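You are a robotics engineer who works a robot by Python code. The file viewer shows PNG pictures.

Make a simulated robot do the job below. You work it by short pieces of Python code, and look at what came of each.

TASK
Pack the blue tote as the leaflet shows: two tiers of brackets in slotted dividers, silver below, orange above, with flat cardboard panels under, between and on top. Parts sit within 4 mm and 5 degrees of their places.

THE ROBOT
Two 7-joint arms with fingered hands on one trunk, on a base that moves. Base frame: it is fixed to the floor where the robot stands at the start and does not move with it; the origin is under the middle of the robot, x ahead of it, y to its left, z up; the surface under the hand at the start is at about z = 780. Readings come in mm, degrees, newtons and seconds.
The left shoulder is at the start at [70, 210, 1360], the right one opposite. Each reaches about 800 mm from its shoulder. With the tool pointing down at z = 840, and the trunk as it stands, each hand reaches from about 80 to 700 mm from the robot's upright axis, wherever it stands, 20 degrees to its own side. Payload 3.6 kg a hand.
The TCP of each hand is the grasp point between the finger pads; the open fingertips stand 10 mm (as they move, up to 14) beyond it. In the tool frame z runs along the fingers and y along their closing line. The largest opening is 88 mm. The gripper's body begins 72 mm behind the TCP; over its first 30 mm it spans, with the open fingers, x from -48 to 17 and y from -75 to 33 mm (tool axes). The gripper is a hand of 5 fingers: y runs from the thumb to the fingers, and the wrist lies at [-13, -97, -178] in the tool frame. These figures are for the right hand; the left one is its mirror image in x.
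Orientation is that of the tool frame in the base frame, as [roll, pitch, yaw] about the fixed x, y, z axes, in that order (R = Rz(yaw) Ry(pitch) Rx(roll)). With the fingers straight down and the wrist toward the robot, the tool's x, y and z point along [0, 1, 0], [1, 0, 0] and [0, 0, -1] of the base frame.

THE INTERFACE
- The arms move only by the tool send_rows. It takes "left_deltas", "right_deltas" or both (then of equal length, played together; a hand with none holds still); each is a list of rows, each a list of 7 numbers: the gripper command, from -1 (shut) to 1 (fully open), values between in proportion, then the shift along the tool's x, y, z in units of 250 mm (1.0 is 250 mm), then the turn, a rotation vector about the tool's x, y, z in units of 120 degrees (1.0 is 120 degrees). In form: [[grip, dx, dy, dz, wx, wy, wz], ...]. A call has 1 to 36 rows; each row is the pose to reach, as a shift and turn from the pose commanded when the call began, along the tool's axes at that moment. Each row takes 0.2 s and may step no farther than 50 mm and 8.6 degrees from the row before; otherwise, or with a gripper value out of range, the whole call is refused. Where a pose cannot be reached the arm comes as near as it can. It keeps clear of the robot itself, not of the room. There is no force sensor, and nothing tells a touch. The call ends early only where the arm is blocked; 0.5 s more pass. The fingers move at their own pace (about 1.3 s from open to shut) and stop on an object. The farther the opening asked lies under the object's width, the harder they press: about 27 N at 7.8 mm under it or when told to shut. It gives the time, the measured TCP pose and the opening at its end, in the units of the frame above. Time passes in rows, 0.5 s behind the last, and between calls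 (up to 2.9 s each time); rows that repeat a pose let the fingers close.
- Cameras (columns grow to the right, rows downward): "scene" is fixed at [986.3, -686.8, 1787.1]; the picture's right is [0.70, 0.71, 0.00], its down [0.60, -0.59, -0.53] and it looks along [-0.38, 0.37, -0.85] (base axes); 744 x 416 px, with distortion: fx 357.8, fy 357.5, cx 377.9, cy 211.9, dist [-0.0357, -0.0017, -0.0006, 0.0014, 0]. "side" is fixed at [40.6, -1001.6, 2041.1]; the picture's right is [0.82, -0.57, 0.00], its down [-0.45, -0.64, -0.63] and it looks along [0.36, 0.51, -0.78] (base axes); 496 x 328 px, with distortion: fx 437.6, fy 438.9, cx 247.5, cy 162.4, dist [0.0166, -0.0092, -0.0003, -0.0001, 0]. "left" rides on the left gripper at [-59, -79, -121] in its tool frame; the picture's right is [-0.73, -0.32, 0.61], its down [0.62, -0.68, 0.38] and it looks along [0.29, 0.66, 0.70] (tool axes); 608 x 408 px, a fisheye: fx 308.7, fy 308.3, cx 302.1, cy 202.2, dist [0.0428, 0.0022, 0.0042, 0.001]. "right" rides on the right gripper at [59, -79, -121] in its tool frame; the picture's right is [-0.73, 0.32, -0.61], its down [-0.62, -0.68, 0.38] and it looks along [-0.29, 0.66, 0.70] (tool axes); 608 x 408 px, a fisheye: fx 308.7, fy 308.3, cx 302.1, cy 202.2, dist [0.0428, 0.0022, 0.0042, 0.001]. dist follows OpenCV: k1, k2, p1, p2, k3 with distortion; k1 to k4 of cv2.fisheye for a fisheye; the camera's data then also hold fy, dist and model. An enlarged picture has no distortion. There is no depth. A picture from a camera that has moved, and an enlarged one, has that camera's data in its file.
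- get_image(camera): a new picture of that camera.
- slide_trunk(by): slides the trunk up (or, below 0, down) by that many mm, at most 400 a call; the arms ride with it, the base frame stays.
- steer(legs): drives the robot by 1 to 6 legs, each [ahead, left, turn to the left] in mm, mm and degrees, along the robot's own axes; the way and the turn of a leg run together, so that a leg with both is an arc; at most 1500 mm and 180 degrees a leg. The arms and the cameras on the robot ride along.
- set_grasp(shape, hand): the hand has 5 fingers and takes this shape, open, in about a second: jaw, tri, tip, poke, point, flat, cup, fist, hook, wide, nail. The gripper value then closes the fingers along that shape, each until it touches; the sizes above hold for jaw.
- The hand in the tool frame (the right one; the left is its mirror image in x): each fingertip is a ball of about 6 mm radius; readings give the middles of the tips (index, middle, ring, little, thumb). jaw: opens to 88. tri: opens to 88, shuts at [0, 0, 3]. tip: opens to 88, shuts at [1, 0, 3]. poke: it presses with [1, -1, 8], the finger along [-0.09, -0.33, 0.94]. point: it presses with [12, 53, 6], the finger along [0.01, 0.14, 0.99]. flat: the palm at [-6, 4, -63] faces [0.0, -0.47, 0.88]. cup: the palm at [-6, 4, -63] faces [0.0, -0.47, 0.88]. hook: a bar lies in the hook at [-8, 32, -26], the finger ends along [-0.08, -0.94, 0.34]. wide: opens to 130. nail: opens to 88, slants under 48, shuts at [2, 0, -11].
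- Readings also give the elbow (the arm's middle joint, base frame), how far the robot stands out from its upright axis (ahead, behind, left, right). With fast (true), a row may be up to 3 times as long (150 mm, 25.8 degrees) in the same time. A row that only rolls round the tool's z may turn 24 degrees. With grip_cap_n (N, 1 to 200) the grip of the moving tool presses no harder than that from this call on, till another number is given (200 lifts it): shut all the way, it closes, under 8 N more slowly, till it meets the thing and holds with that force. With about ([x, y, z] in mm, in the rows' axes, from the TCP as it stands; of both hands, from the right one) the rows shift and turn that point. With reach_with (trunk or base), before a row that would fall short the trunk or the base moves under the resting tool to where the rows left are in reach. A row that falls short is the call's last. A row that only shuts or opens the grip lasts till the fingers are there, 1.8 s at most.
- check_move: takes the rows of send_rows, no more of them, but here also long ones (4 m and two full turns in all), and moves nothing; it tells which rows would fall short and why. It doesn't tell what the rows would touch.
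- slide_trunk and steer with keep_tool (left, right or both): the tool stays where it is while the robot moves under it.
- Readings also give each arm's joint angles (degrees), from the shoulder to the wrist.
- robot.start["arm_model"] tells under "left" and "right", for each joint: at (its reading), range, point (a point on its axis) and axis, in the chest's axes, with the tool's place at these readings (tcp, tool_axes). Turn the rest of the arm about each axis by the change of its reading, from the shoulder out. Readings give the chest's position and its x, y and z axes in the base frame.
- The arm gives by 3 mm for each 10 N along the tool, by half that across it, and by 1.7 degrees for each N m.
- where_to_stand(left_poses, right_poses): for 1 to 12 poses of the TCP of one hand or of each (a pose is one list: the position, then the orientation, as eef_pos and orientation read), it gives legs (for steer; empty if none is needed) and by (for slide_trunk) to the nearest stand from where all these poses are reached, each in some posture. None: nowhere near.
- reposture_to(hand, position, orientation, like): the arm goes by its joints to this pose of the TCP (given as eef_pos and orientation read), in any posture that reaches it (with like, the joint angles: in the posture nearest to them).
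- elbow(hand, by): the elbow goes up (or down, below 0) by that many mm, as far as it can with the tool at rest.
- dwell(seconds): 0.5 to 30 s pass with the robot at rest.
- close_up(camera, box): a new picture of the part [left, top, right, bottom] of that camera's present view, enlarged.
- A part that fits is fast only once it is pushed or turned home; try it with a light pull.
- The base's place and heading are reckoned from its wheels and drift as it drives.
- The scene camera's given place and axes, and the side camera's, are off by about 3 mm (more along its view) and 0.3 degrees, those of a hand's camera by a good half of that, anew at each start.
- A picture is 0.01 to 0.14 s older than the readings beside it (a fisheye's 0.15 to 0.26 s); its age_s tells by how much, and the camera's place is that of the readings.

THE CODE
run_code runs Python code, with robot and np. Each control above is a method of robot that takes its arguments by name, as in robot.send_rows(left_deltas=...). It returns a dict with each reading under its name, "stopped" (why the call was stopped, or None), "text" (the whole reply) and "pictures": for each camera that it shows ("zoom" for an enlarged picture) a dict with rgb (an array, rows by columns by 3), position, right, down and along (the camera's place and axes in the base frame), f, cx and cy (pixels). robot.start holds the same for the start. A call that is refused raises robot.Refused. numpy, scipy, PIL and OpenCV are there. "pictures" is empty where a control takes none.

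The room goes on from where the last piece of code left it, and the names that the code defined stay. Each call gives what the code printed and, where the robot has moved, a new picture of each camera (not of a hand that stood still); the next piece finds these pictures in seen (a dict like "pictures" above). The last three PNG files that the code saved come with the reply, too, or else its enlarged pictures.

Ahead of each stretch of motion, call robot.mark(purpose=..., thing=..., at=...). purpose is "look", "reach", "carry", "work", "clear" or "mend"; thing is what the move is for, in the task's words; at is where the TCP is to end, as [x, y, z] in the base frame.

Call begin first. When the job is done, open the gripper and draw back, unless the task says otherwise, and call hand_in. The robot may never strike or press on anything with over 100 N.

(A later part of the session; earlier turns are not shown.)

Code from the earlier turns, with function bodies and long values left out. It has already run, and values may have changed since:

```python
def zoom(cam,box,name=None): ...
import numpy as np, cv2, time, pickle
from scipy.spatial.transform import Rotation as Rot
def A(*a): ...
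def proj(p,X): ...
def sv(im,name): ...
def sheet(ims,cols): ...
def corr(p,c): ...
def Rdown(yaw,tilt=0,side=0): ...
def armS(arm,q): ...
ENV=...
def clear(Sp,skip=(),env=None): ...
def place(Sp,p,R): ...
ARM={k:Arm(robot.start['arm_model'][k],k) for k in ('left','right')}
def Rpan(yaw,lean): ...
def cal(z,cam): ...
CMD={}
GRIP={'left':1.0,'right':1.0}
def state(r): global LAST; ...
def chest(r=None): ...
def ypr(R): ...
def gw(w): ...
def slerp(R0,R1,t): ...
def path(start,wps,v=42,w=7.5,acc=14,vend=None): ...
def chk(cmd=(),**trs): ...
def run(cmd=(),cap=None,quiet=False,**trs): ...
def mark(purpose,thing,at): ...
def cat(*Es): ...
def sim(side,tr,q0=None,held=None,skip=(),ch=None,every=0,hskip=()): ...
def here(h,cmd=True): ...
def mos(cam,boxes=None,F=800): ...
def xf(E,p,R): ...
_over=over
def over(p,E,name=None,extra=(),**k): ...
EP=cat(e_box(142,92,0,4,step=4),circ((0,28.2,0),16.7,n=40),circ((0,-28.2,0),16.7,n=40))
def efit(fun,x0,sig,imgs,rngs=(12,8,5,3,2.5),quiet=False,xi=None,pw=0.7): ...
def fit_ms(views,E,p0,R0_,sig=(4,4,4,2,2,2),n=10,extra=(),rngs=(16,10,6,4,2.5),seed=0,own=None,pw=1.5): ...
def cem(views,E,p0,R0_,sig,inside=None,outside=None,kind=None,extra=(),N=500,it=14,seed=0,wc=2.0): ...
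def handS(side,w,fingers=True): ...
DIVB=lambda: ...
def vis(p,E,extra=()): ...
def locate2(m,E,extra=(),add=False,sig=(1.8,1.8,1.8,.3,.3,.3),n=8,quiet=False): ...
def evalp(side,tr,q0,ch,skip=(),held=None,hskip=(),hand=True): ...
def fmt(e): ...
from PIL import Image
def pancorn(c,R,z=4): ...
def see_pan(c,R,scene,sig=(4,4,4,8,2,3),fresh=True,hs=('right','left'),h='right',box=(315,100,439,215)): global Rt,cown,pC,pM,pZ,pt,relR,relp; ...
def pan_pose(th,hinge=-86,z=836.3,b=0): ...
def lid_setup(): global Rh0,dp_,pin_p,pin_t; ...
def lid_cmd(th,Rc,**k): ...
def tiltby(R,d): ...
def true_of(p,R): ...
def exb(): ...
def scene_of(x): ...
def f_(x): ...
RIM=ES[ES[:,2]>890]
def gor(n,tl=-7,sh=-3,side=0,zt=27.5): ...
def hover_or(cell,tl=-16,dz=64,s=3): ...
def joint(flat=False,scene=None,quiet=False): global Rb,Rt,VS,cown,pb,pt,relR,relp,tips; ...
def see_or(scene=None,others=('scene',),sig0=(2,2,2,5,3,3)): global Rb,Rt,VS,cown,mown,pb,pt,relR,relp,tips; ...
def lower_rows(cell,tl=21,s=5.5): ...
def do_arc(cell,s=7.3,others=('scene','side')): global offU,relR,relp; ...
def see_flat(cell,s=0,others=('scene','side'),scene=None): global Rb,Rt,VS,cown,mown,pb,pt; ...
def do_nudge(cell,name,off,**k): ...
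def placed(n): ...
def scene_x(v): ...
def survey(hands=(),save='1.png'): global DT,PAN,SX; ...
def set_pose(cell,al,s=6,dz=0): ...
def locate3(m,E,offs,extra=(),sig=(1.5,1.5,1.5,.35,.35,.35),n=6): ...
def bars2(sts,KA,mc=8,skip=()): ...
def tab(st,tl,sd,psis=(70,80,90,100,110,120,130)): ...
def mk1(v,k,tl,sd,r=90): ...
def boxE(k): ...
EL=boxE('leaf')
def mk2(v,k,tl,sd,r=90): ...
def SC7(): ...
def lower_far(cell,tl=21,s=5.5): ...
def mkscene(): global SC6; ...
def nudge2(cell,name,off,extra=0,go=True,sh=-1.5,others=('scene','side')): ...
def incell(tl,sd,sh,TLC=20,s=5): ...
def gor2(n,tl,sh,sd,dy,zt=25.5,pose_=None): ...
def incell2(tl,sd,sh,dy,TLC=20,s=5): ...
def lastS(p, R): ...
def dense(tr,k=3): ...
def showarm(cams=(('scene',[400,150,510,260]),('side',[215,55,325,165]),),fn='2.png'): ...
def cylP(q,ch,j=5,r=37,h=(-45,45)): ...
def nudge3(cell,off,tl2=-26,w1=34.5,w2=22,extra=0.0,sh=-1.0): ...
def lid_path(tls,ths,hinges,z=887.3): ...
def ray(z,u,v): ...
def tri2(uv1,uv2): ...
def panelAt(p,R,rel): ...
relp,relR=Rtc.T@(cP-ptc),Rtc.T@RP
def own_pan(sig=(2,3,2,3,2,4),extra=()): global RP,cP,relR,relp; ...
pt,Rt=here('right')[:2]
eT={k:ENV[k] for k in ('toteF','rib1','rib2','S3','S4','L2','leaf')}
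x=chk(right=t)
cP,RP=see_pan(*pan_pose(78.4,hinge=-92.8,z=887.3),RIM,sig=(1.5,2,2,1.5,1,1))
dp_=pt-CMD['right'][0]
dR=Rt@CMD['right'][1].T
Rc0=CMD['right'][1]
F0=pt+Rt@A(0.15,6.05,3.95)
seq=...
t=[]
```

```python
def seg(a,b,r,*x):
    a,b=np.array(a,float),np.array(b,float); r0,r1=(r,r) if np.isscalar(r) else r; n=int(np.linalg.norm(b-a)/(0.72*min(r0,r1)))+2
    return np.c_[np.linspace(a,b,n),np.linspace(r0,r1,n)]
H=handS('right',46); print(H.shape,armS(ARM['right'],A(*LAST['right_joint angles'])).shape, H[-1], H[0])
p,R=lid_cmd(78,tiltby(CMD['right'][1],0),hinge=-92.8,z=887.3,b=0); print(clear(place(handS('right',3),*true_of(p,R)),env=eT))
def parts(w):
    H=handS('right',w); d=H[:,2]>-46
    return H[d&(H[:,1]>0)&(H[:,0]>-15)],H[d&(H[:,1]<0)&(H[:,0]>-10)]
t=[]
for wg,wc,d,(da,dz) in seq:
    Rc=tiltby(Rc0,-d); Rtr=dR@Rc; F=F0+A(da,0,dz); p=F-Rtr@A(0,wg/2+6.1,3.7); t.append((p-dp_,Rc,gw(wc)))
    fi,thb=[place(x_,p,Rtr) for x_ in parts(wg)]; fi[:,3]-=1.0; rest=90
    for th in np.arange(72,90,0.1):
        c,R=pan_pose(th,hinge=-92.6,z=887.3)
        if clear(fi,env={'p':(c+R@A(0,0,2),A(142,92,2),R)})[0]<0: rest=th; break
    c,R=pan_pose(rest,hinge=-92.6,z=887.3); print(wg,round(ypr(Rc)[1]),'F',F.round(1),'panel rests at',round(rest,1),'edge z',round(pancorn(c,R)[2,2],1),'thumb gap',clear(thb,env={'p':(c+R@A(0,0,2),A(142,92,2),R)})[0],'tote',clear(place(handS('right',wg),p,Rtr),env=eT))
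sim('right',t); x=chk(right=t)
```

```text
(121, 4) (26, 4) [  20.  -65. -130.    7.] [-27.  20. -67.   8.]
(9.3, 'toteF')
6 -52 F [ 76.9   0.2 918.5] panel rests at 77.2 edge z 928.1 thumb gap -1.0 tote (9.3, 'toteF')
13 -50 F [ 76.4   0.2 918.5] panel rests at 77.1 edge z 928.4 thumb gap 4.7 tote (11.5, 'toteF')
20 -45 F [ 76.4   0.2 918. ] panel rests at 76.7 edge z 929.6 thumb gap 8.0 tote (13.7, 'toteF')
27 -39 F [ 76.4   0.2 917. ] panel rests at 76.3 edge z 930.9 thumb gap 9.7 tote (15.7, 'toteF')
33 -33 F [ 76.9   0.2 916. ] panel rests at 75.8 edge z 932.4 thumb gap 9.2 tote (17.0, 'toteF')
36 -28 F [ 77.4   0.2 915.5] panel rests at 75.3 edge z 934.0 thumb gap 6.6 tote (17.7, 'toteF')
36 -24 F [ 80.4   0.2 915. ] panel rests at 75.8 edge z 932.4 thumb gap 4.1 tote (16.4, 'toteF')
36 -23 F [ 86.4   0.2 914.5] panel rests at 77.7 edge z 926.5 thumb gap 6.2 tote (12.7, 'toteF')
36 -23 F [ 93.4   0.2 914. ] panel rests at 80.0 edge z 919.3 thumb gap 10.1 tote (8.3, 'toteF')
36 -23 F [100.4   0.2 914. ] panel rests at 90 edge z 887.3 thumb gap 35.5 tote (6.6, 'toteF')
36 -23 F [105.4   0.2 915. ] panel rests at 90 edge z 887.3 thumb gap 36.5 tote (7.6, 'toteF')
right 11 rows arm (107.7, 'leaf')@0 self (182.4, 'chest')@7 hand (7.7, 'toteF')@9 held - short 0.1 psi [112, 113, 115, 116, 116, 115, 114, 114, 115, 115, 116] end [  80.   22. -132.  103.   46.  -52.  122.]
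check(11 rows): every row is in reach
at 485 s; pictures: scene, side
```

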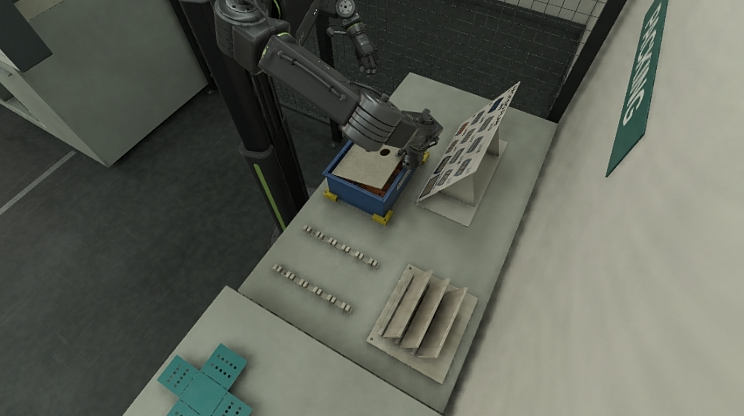

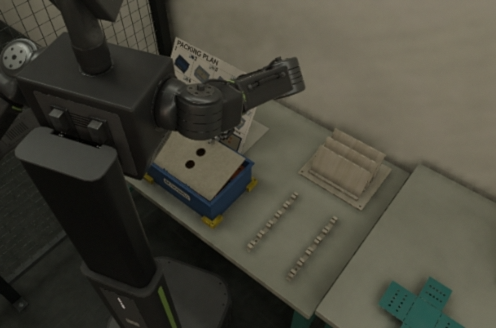

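```python
seq=[(6,4,0,(-0.5,-0.5)),(13,10,2,(-1,-1)),(20,17,7,(-1,-3)),(27,24,13,(-1,-5.5)),(33,31,19,(-0.5,-8)),(36,36,24,(0,-10)),(36,36,28,(3,-10.5)),(36,36,29,(9,-9)),(36,36,29,(16,-6.5)),(36,36,29,(23,-4.8)),(36,36,29,(28,-3))]
t=[]; cl=[]
for wg,wc,d,(da,dz) in seq:
    Rc=tiltby(Rc0,-d); Rtr=dR@Rc; F=F0+A(da,0,dz); p=F-Rtr@A(0,wg/2+6.1,3.7); t.append((p-dp_,Rc,gw(wc)))
    fi,thb=[place(x_,p,Rtr) for x_ in parts(wg)]; fi[:,3]-=1.0; rest=90
    for th in np.arange(72,90,0.1):
        c,R=pan_pose(th,hinge=-92.6,z=887.3)
        if clear(fi,env={'p':(c+R@A(0,0,2),A(142,92,2),R)})[0]<0: rest=th; break
    c,R=pan_pose(rest,hinge=-92.6,z=887.3); cl.append(clear(place(handS('right',wg),p,Rtr),env=eT)[0]); print(wg,'F',F.round(1),'rests at',round(rest,1),'edge z',round(pancorn(c,R)[2,2],1),'thumb gap',clear(thb,env={'p':(c+R@A(0,0,2),A(142,92,2),R)})[0],'tote',cl[-1])
x=chk(right=t); assert 'every row is in reach' in x['text'] and min(cl)>4
mark('clear','top panel',t[-1][0]); r=run(cmd=('right',),right=t)
def see_top(hs=('right','left'),init=None):
    global cP,RP,tM,tC
    c0,R0=init or (A(-0.6,0,891.3),Rpan(0,90)); tM={h:mos(h) for h in hs}; ex=[(c0+R0@A(0,0,2),A(143,93,2),R0)]+DIVB()
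    tC={h:locate2(tM[h],RIM,extra=ex[1:],sig=(3,3,3,.4,.4,.4),n=8) for h in hs}; zs_=[cal(zoom('scene',[315,100,439,215]),'scene'),cal(zoom('side',[130,110,265,230]),'side')]; vs=[(tC[h],tM[h]) for h in hs]+[(z,z) for z in zs_]
    c,R=cem(vs,EP,c0,R0,(2,2,3,1.5,1.5,1)); cP,RP=fit_ms(vs,EP,c,R,sig=(1,1,1,.5,.5,.5),n=6,rngs=(10,6,4,2.5),pw=1)
    print('centre',cP.round(1),'corners (top face)',pancorn(cP,RP,0).round(1).tolist(),'yaw %.2f'%np.degrees(np.arctan2(-RP[0,0],RP[1,0])))
    E=cat(xf(EP,cP,RP),RIM); sv(sheet([over(tC[h],E,w=950,mg=10,gamma=0.6) for h in hs],2),'0.png'); sv(sheet([over(z,E,w=900,mg=10,gamma=0.6) for z in zs_],2),'1.png')
see_top()
```

```text
6 F [ 76.9   0.2 918. ] rests at 77.4 edge z 927.4 thumb gap -1.0 tote 8.8
13 F [ 76.4   0.2 917.5] rests at 77.4 edge z 927.4 thumb gap 4.6 tote 10.5
20 F [ 76.4   0.2 915.5] rests at 77.4 edge z 927.4 thumb gap 7.5 tote 11.3
27 F [ 76.4   0.2 913. ] rests at 77.4 edge z 927.4 thumb gap 8.6 tote 11.8
33 F [ 76.9   0.2 910.5] rests at 77.3 edge z 927.8 thumb gap 7.5 tote 11.9
36 F [ 77.4   0.2 908.5] rests at 77.1 edge z 928.4 thumb gap 4.1 tote 11.7
36 F [ 80.4   0.2 908. ] rests at 77.6 edge z 926.8 thumb gap 1.5 tote 10.7
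36 F [ 86.4   0.2 909.5] rests at 79.0 edge z 922.4 thumb gap 4.5 tote 8.7
36 F [ 93.4   0.2 912. ] rests at 80.6 edge z 917.4 thumb gap 9.7 tote 6.6
36 F [100.4   0.2 913.7] rests at 90 edge z 887.3 thumb gap 35.2 tote 6.3
36 F [105.4   0.2 915.5] rests at 90 edge z 887.3 thumb gap 37.0 tote 8.1
check(11 rows): every row is in reach
t 487.6 stopped None stand [-311.7  -57.3   18.2 1401.4]
  right [ 82.8  -5.2 930.4] [  5.3 -22.7   4. ] w 36.2 q [  75.   26. -126.  104.   44.  -56.  117.] psi 109
   err [ 0.9 -0.9  1.4] [-0.   -0.08  0.08]
cam [ 1.03 -2.64 -0.69  0.1   0.01 -0.39] scores [61, 61, 61, 61, 61] of 209
cam [-3.32  1.16  4.07 -0.11  0.32 -0.21] scores [213, 213, 213, 213, 213] of 232
scores [657, 654, 651, 607, 603, 557] fit [ 0.48  0.65 -0.5   0.53 -0.44  0.09] sd [0.04 0.03 0.03 0.03 0.02 0.03] n [142, 320, 95, 381] inl 0.71 med 0.56
centre [ -1.   -0.8 891.7] corners (top face) [[-92.7, 141.4, 893.6], [-93.3, -142.6, 893.9], [91.3, 141.0, 889.5], [90.7, -143.0, 889.8]] yaw -0.12
at 488 s; pictures: scene, right, side, 0.png, 1.png
```

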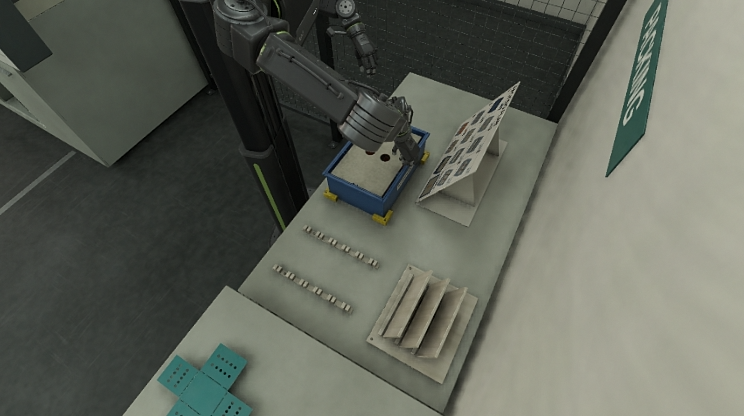

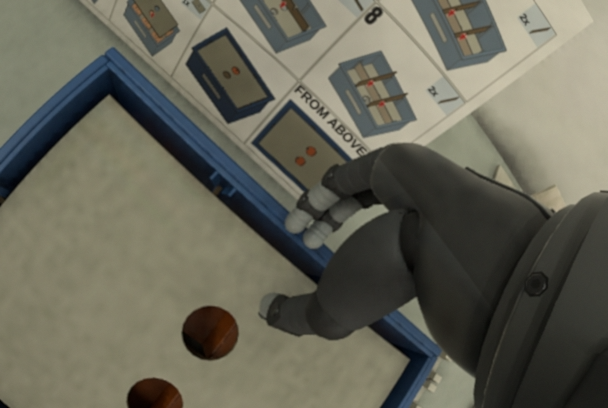

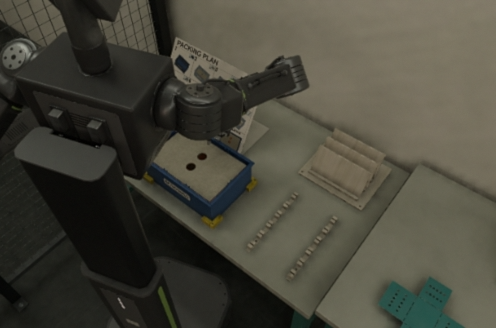

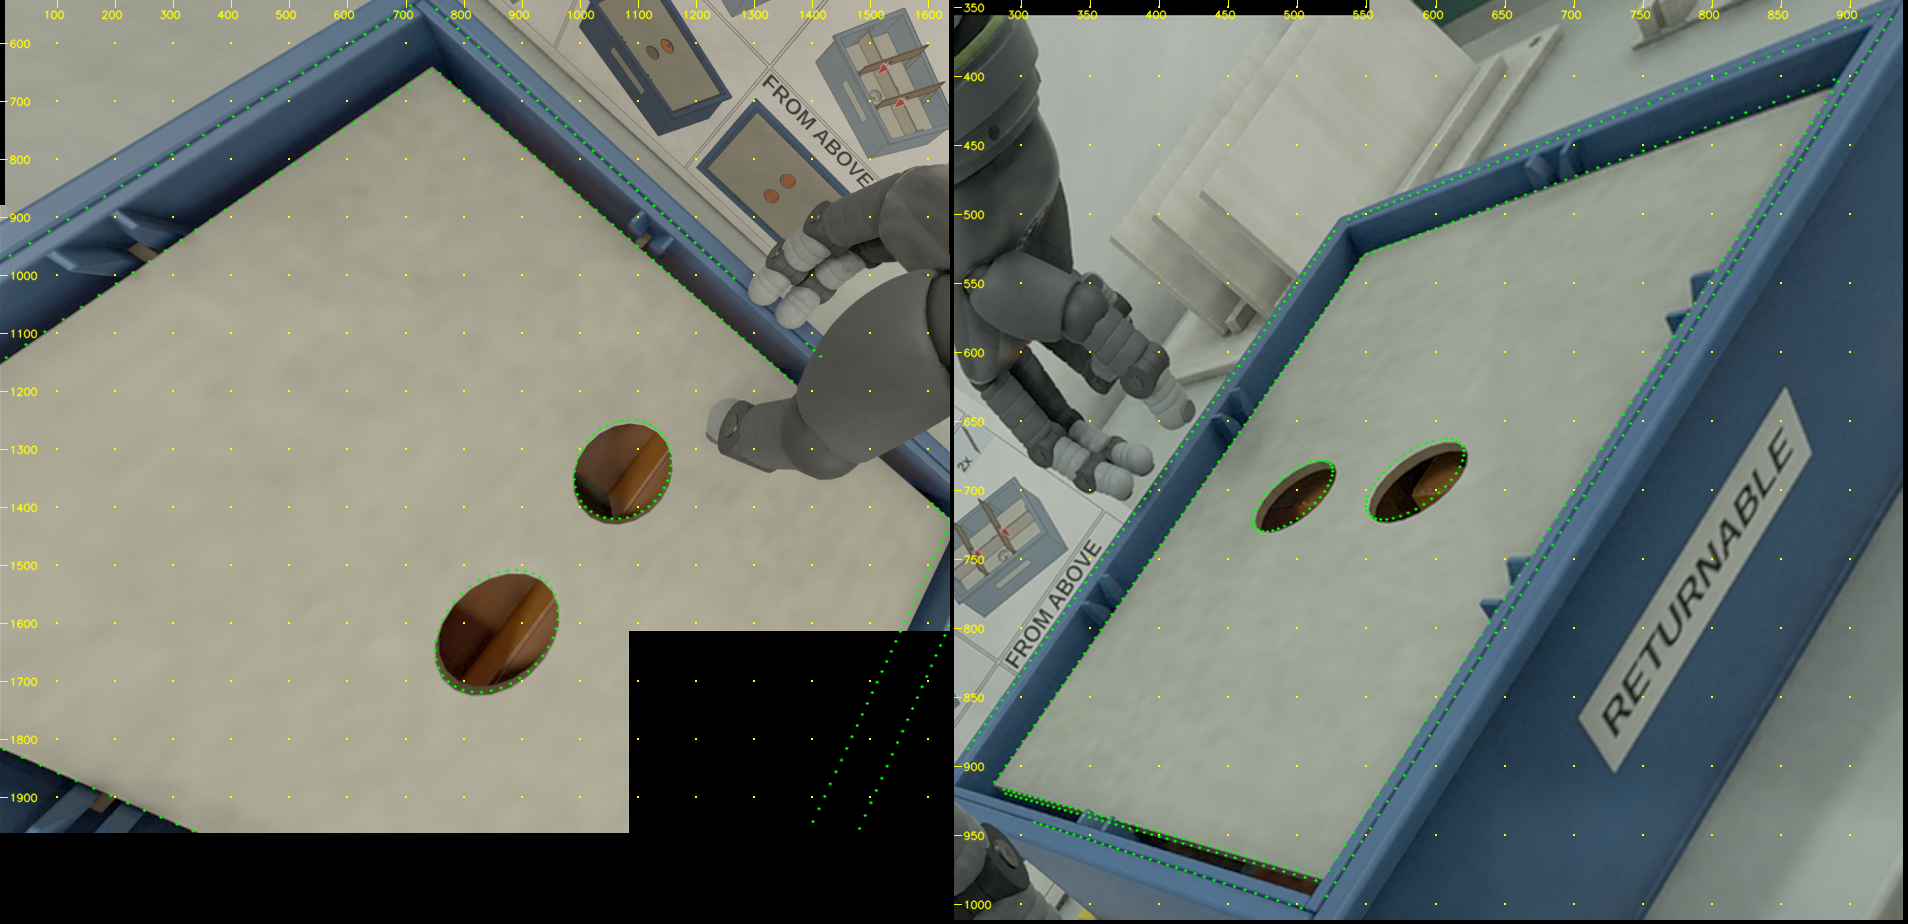

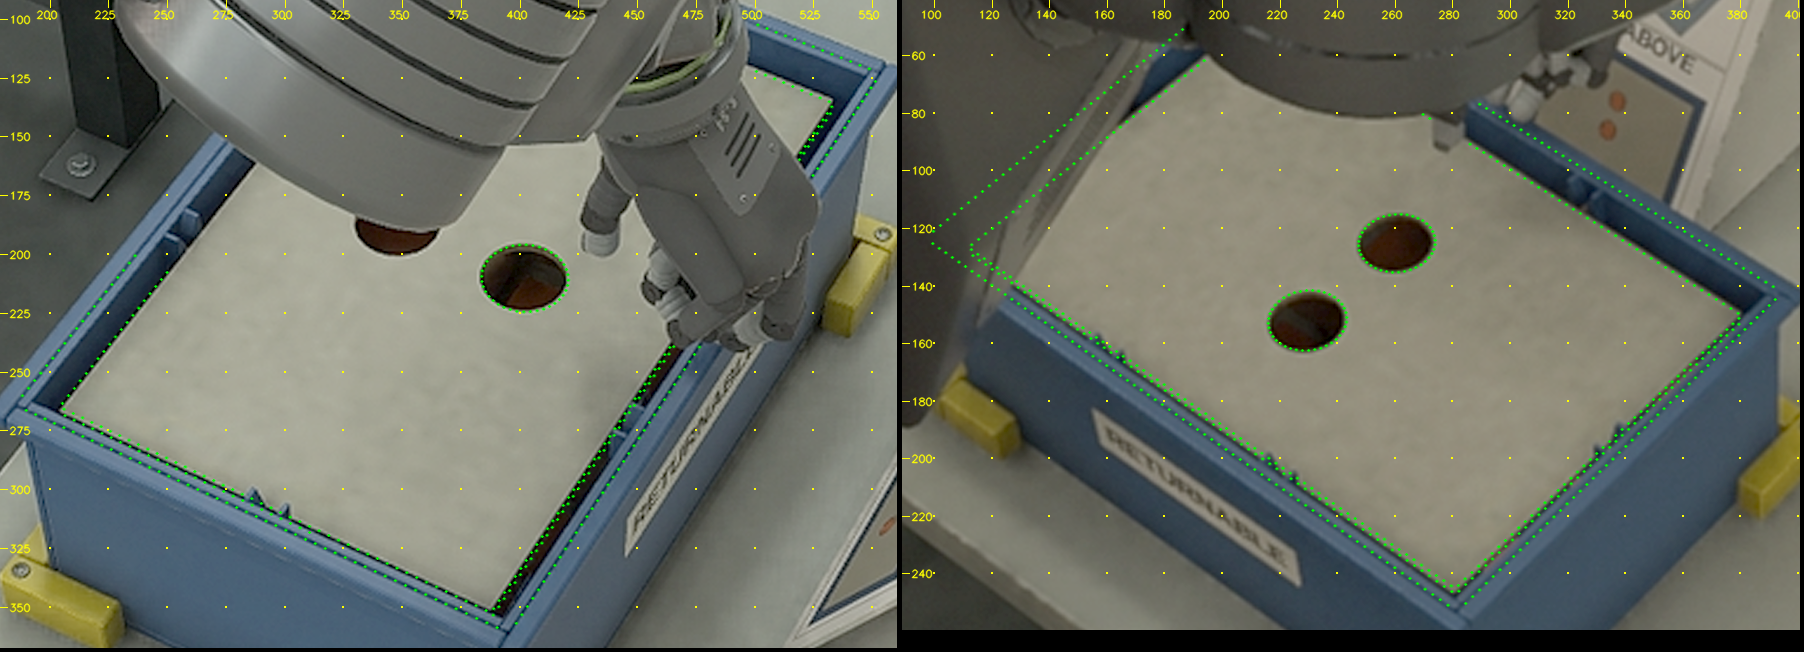

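```python
s=here('right'); Re=Rdown(10,-10); t=path(s,[dict(p=s[0]+A(0,-8,45),R=slerp(s[1],Re,0.1),g=gw(50),v=26,r=30),dict(p=A(40,-310,1010),R=Re,g=1.0)])
e1=evalp('right',t,A(*LAST['right_joint angles']),chest()); print(len(t),fmt(e1)); sim('right',t,every=2); x=chk(right=t); assert 'every row is in reach' in x['text'] and e1['arm'][0]>60 and e1['hand'][0]>8
mark('clear','top panel',t[-1][0]); r=run(cmd=('right',),right=t); print(LAST['left_width'],GRIP)
```

```text
11 arm=(191.1, 'rib2') self=140.7 hand=(49.1, 'oC') short=0.0 mg=0 jump=13 psi=119 q=[90, 103, -144, 137, 14, -45, 76]
right 11 rows arm (191.1, 'rib2')@0 self (140.7, 'chest')@4 hand (21.1, 'toteF')@0 held - short 0.0 psi [108, 109, 110, 112, 114, 117, 120, 121, 120, 119, 118] end [  90.  103. -144.  137.   14.  -45.   76.]
    0 [ 82.  -7. 942.] ((191.1, 'rib2'), (191.2, 'chest'), (21.1, 'toteF'), (999, '')) [  77.   27. -126.  106.   45.  -57.  116.]
    2 [ 77. -44. 978.] ((228.2, 'rib2'), (162.7, 'chest'), (55.5, 'toteF'), (999, '')) [  82.   35. -128.  117.   41.  -61.  118.]
    4 [  66. -123.  987.] ((228.4, 'toteR'), (140.7, 'chest'), (65.3, 'toteF'), (999, '')) [  84.   49. -135.  128.   29.  -61.  117.]
    6 [  55. -202.  997.] ((243.9, 'toteR'), (150.6, 'chest'), (80.2, 'toteR'), (999, '')) [  89.   67. -144.  135.   17.  -58.  109.]
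    8 [  45. -277. 1006.] ((272.6, 'toteR'), (182.5, 'chest'), (129.7, 'toteR'), (999, '')) [  92.   92. -147.  137.   12.  -51.   88.]
    10 [  40. -310. 1010.] ((288.8, 'toteR'), (201.4, 'chest'), (157.6, 'toteR'), (999, '')) [  90.  103. -144.  137.   14.  -45.   76.]
check(11 rows): every row is in reach
t 490.4 stopped None stand [-311.7  -57.3   18.2 1402. ]
  right [  39.3 -311.  1009.1] [10.1 -9.9 -0. ] w 87.2 q [  67.   99. -124.  137.    8.  -44.   86.] psi 126
   err [-0.7 -1.  -0.9] [ 0.02 -0.1   0.06]
39.8 {'left': np.float64(-0.09090909090909094), 'right': np.float64(1.0)}
at 490 s; pictures: scene, right, side
```

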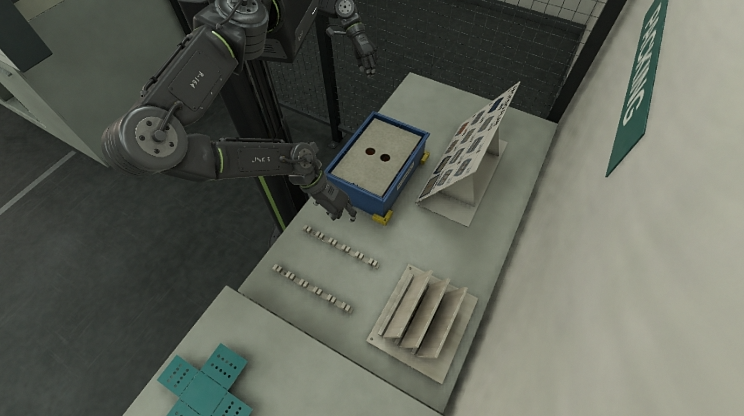

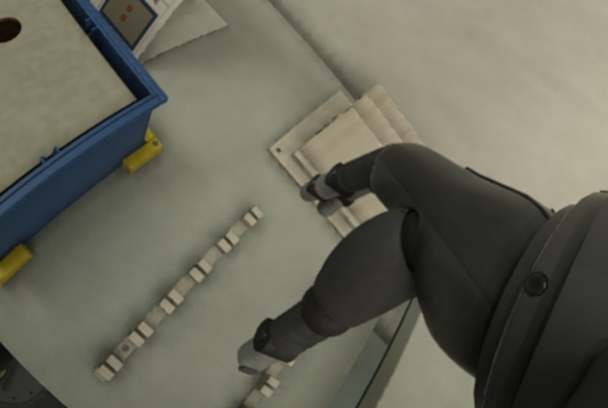

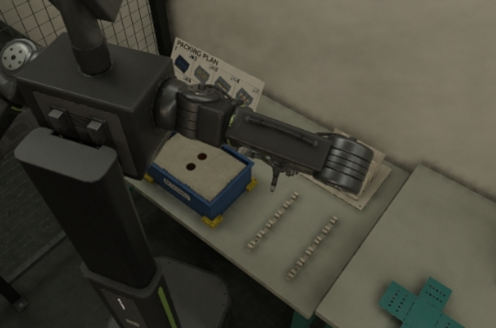

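```python
mL=mos('left'); cLft=corr(cal(mL,'left'),A(-1.2,0.5,1.8,-0.15,-0.2,-0.07)); zs_=[cal(zoom('scene',[315,100,439,215]),'scene'),cal(zoom('side',[130,110,265,230]),'side')]
cams=[(cLft,mL)]+[(z,z) for z in zs_]; c0,R0=A(-1,0,891.3),Rpan(0,90); obp=lambda x:(c0+x[:3],Rot.from_rotvec(np.radians(x[3:6])).as_matrix()@R0)
EPt=EP[EP[:,2]<0.5]; E0=cat(xf(EPt,c0,R0),RIM); mk=[vis(c,E0,[]) for c,m in cams]
def f_(x): E=cat(xf(EPt,*obp(x)),RIM); return [(corr(c,x[6+6*i:12+6*i]),E[k]) for i,((c,m),k) in enumerate(zip(cams,mk))]
sg=np.r_[2,2,2,1,1,1,[.7,.7,.7,.1,.1,.1],[.6,.6,.6,.01,.01,.05]*2]; x=efit(f_,np.zeros(len(sg)),sg,[m for c,m in cams],(8,6,4,3,2.5),True,None,1.0); cP,RP=obp(x)
print('top panel',cP.round(1),'turn about a,b,z',x[3:6].round(2),'corners',pancorn(cP,RP,0).round(1).tolist(),'cams',x[6:].reshape(3,6).round(1).tolist())
ims=[_over(c,E,None,w=900,mg=10,gamma=0.6) for c,E in f_(x)]; sv(sheet(ims[1:],2),'1.png'); sv(ims[0],'0.png')
z0=zoom('scene',[330,50,590,400]); z=cal(z0,'scene'); im=(255*(np.array(z0['rgb'])/255.)**0.7).astype(np.uint8).copy()
for u,v in proj(z,EL[:,:3]): cv2.circle(im,(int(round(u)),int(round(v))),0,(0,255,0),-1)
Image.fromarray(cv2.resize(im,None,fx=2,fy=2,interpolation=cv2.INTER_CUBIC)).save('2.png')
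```

```text
top panel [ -1.6  -0.7 890.8] turn about a,b,z [-0.09  0.41 -0.05] corners [[-93.5, 141.4, 891.2], [-93.7, -142.6, 891.7], [90.5, 141.2, 889.9], [90.3, -142.8, 890.4]] cams [[-0.5, -1.1, 0.6, -0.0, 0.3, -0.1], [-0.1, 0.1, 0.7, -0.0, -0.0, 0.0], [0.3, -0.1, 0.5, -0.0, 0.0, 0.0]]
at 490 s; pictures: 1.png, 0.png, 2.png
```

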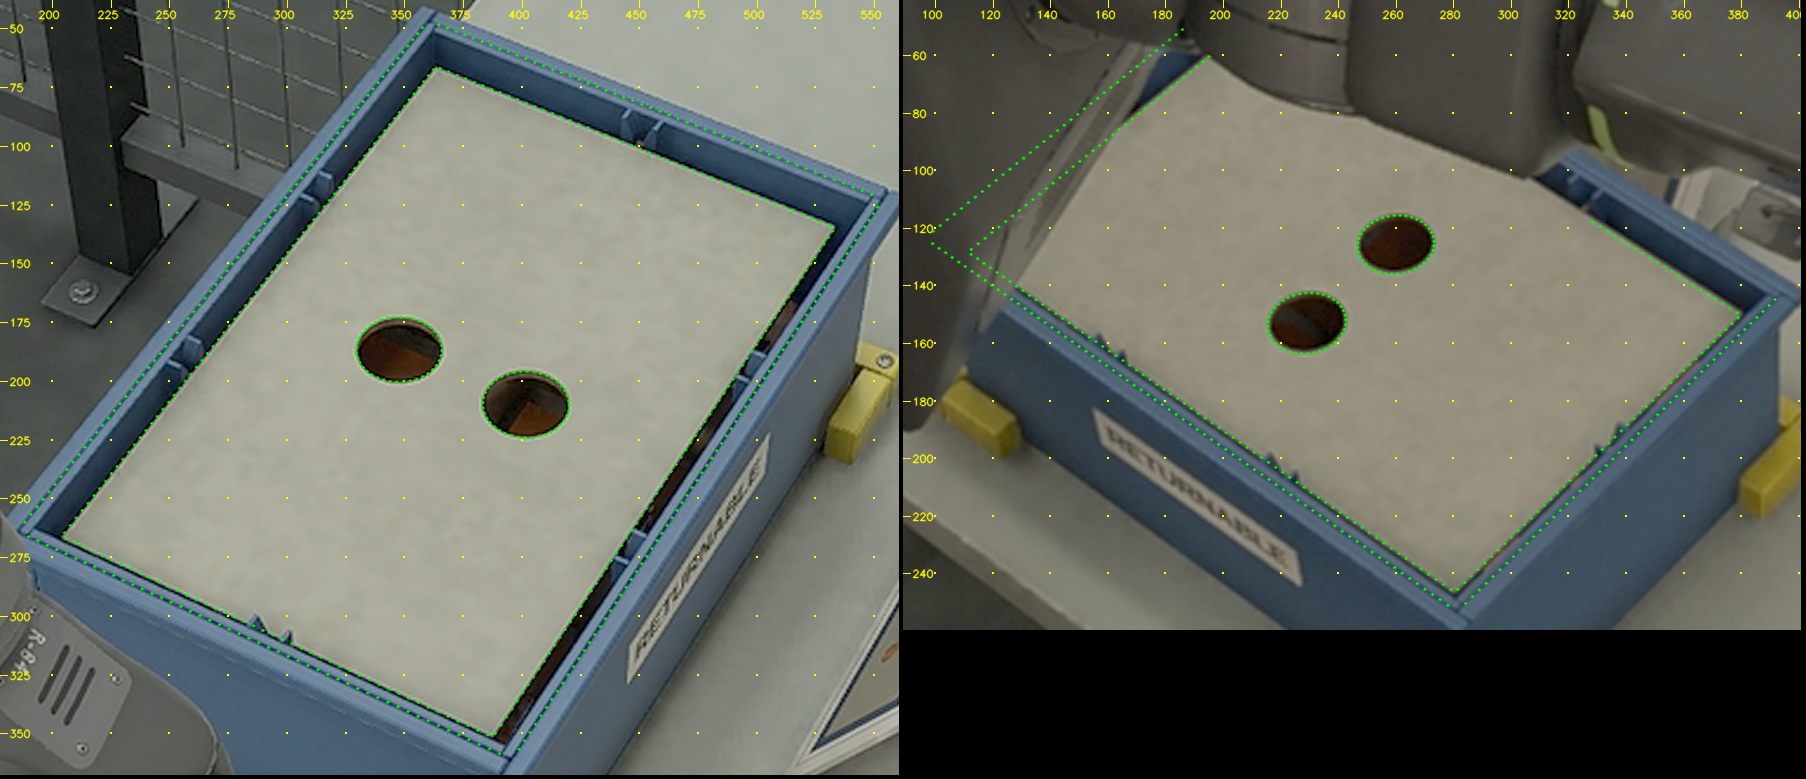

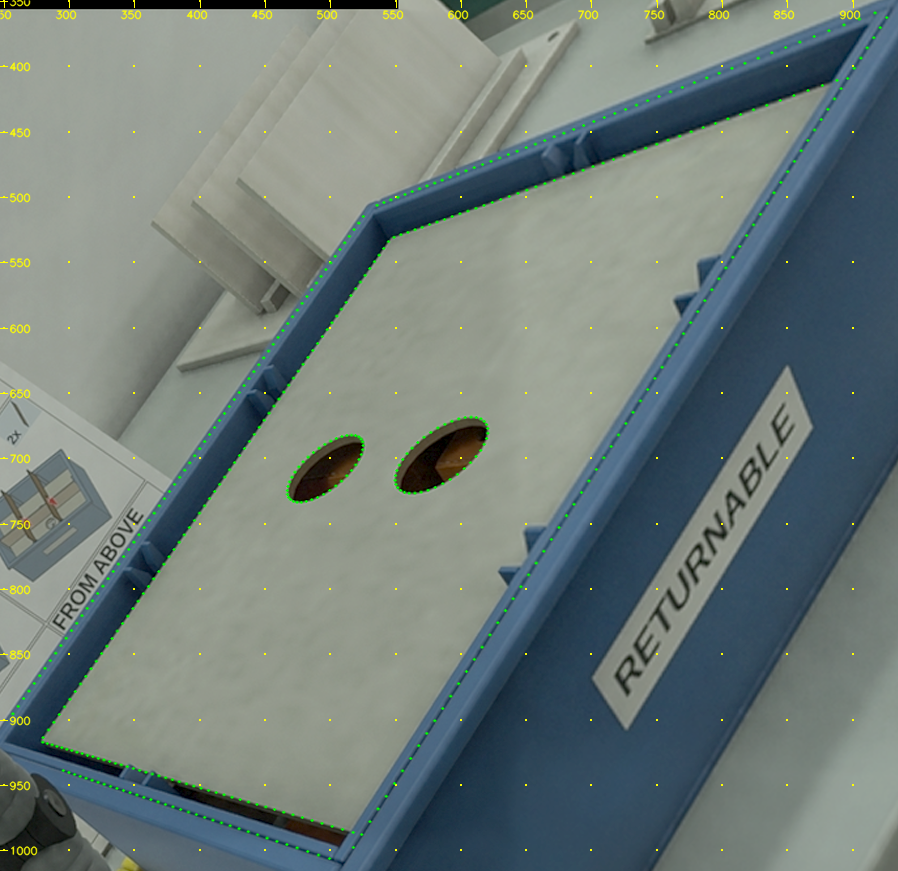

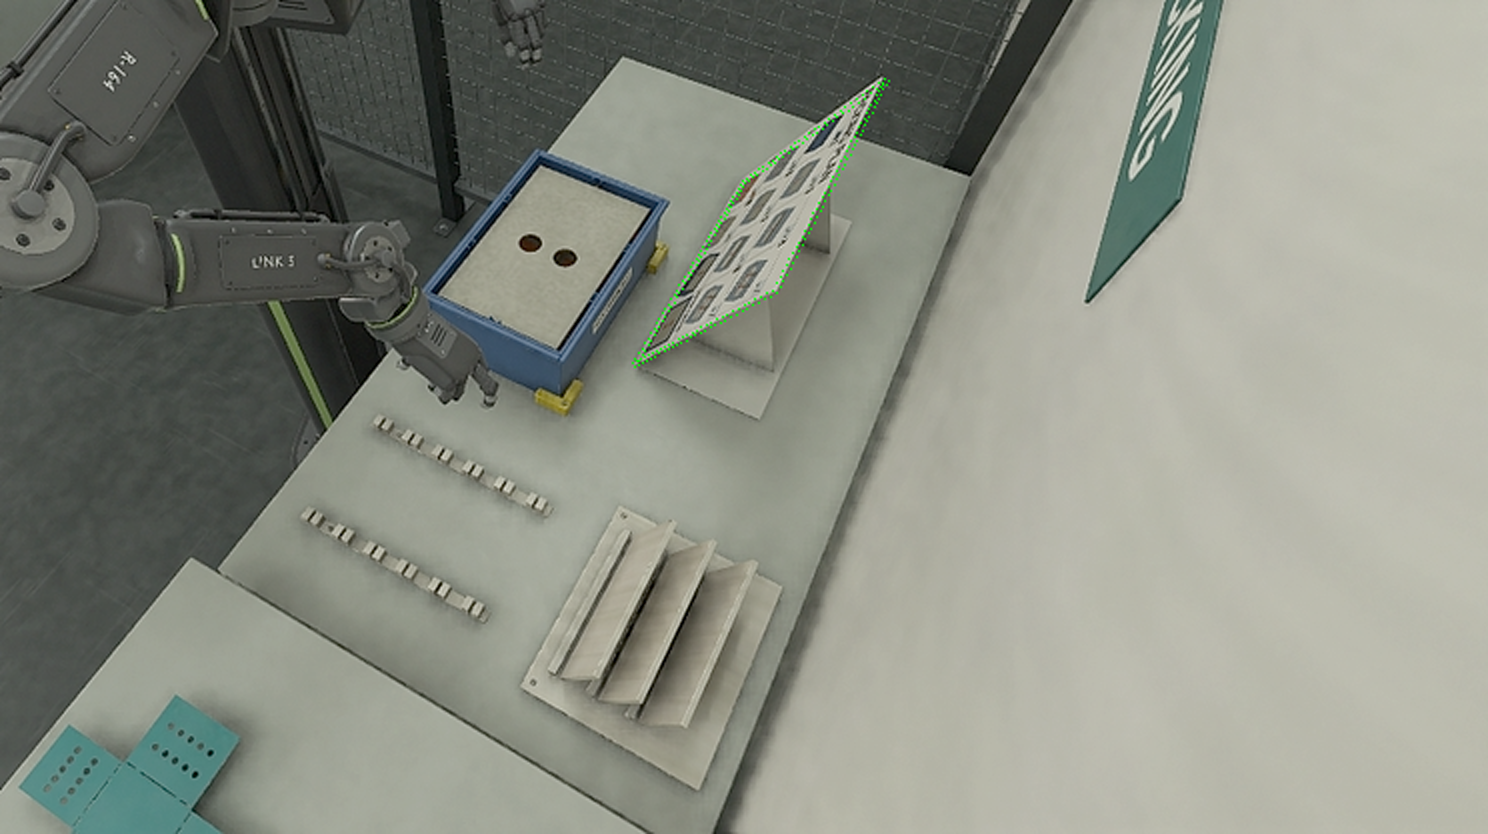

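Request:
hand_in()

```text
Handed in.
```

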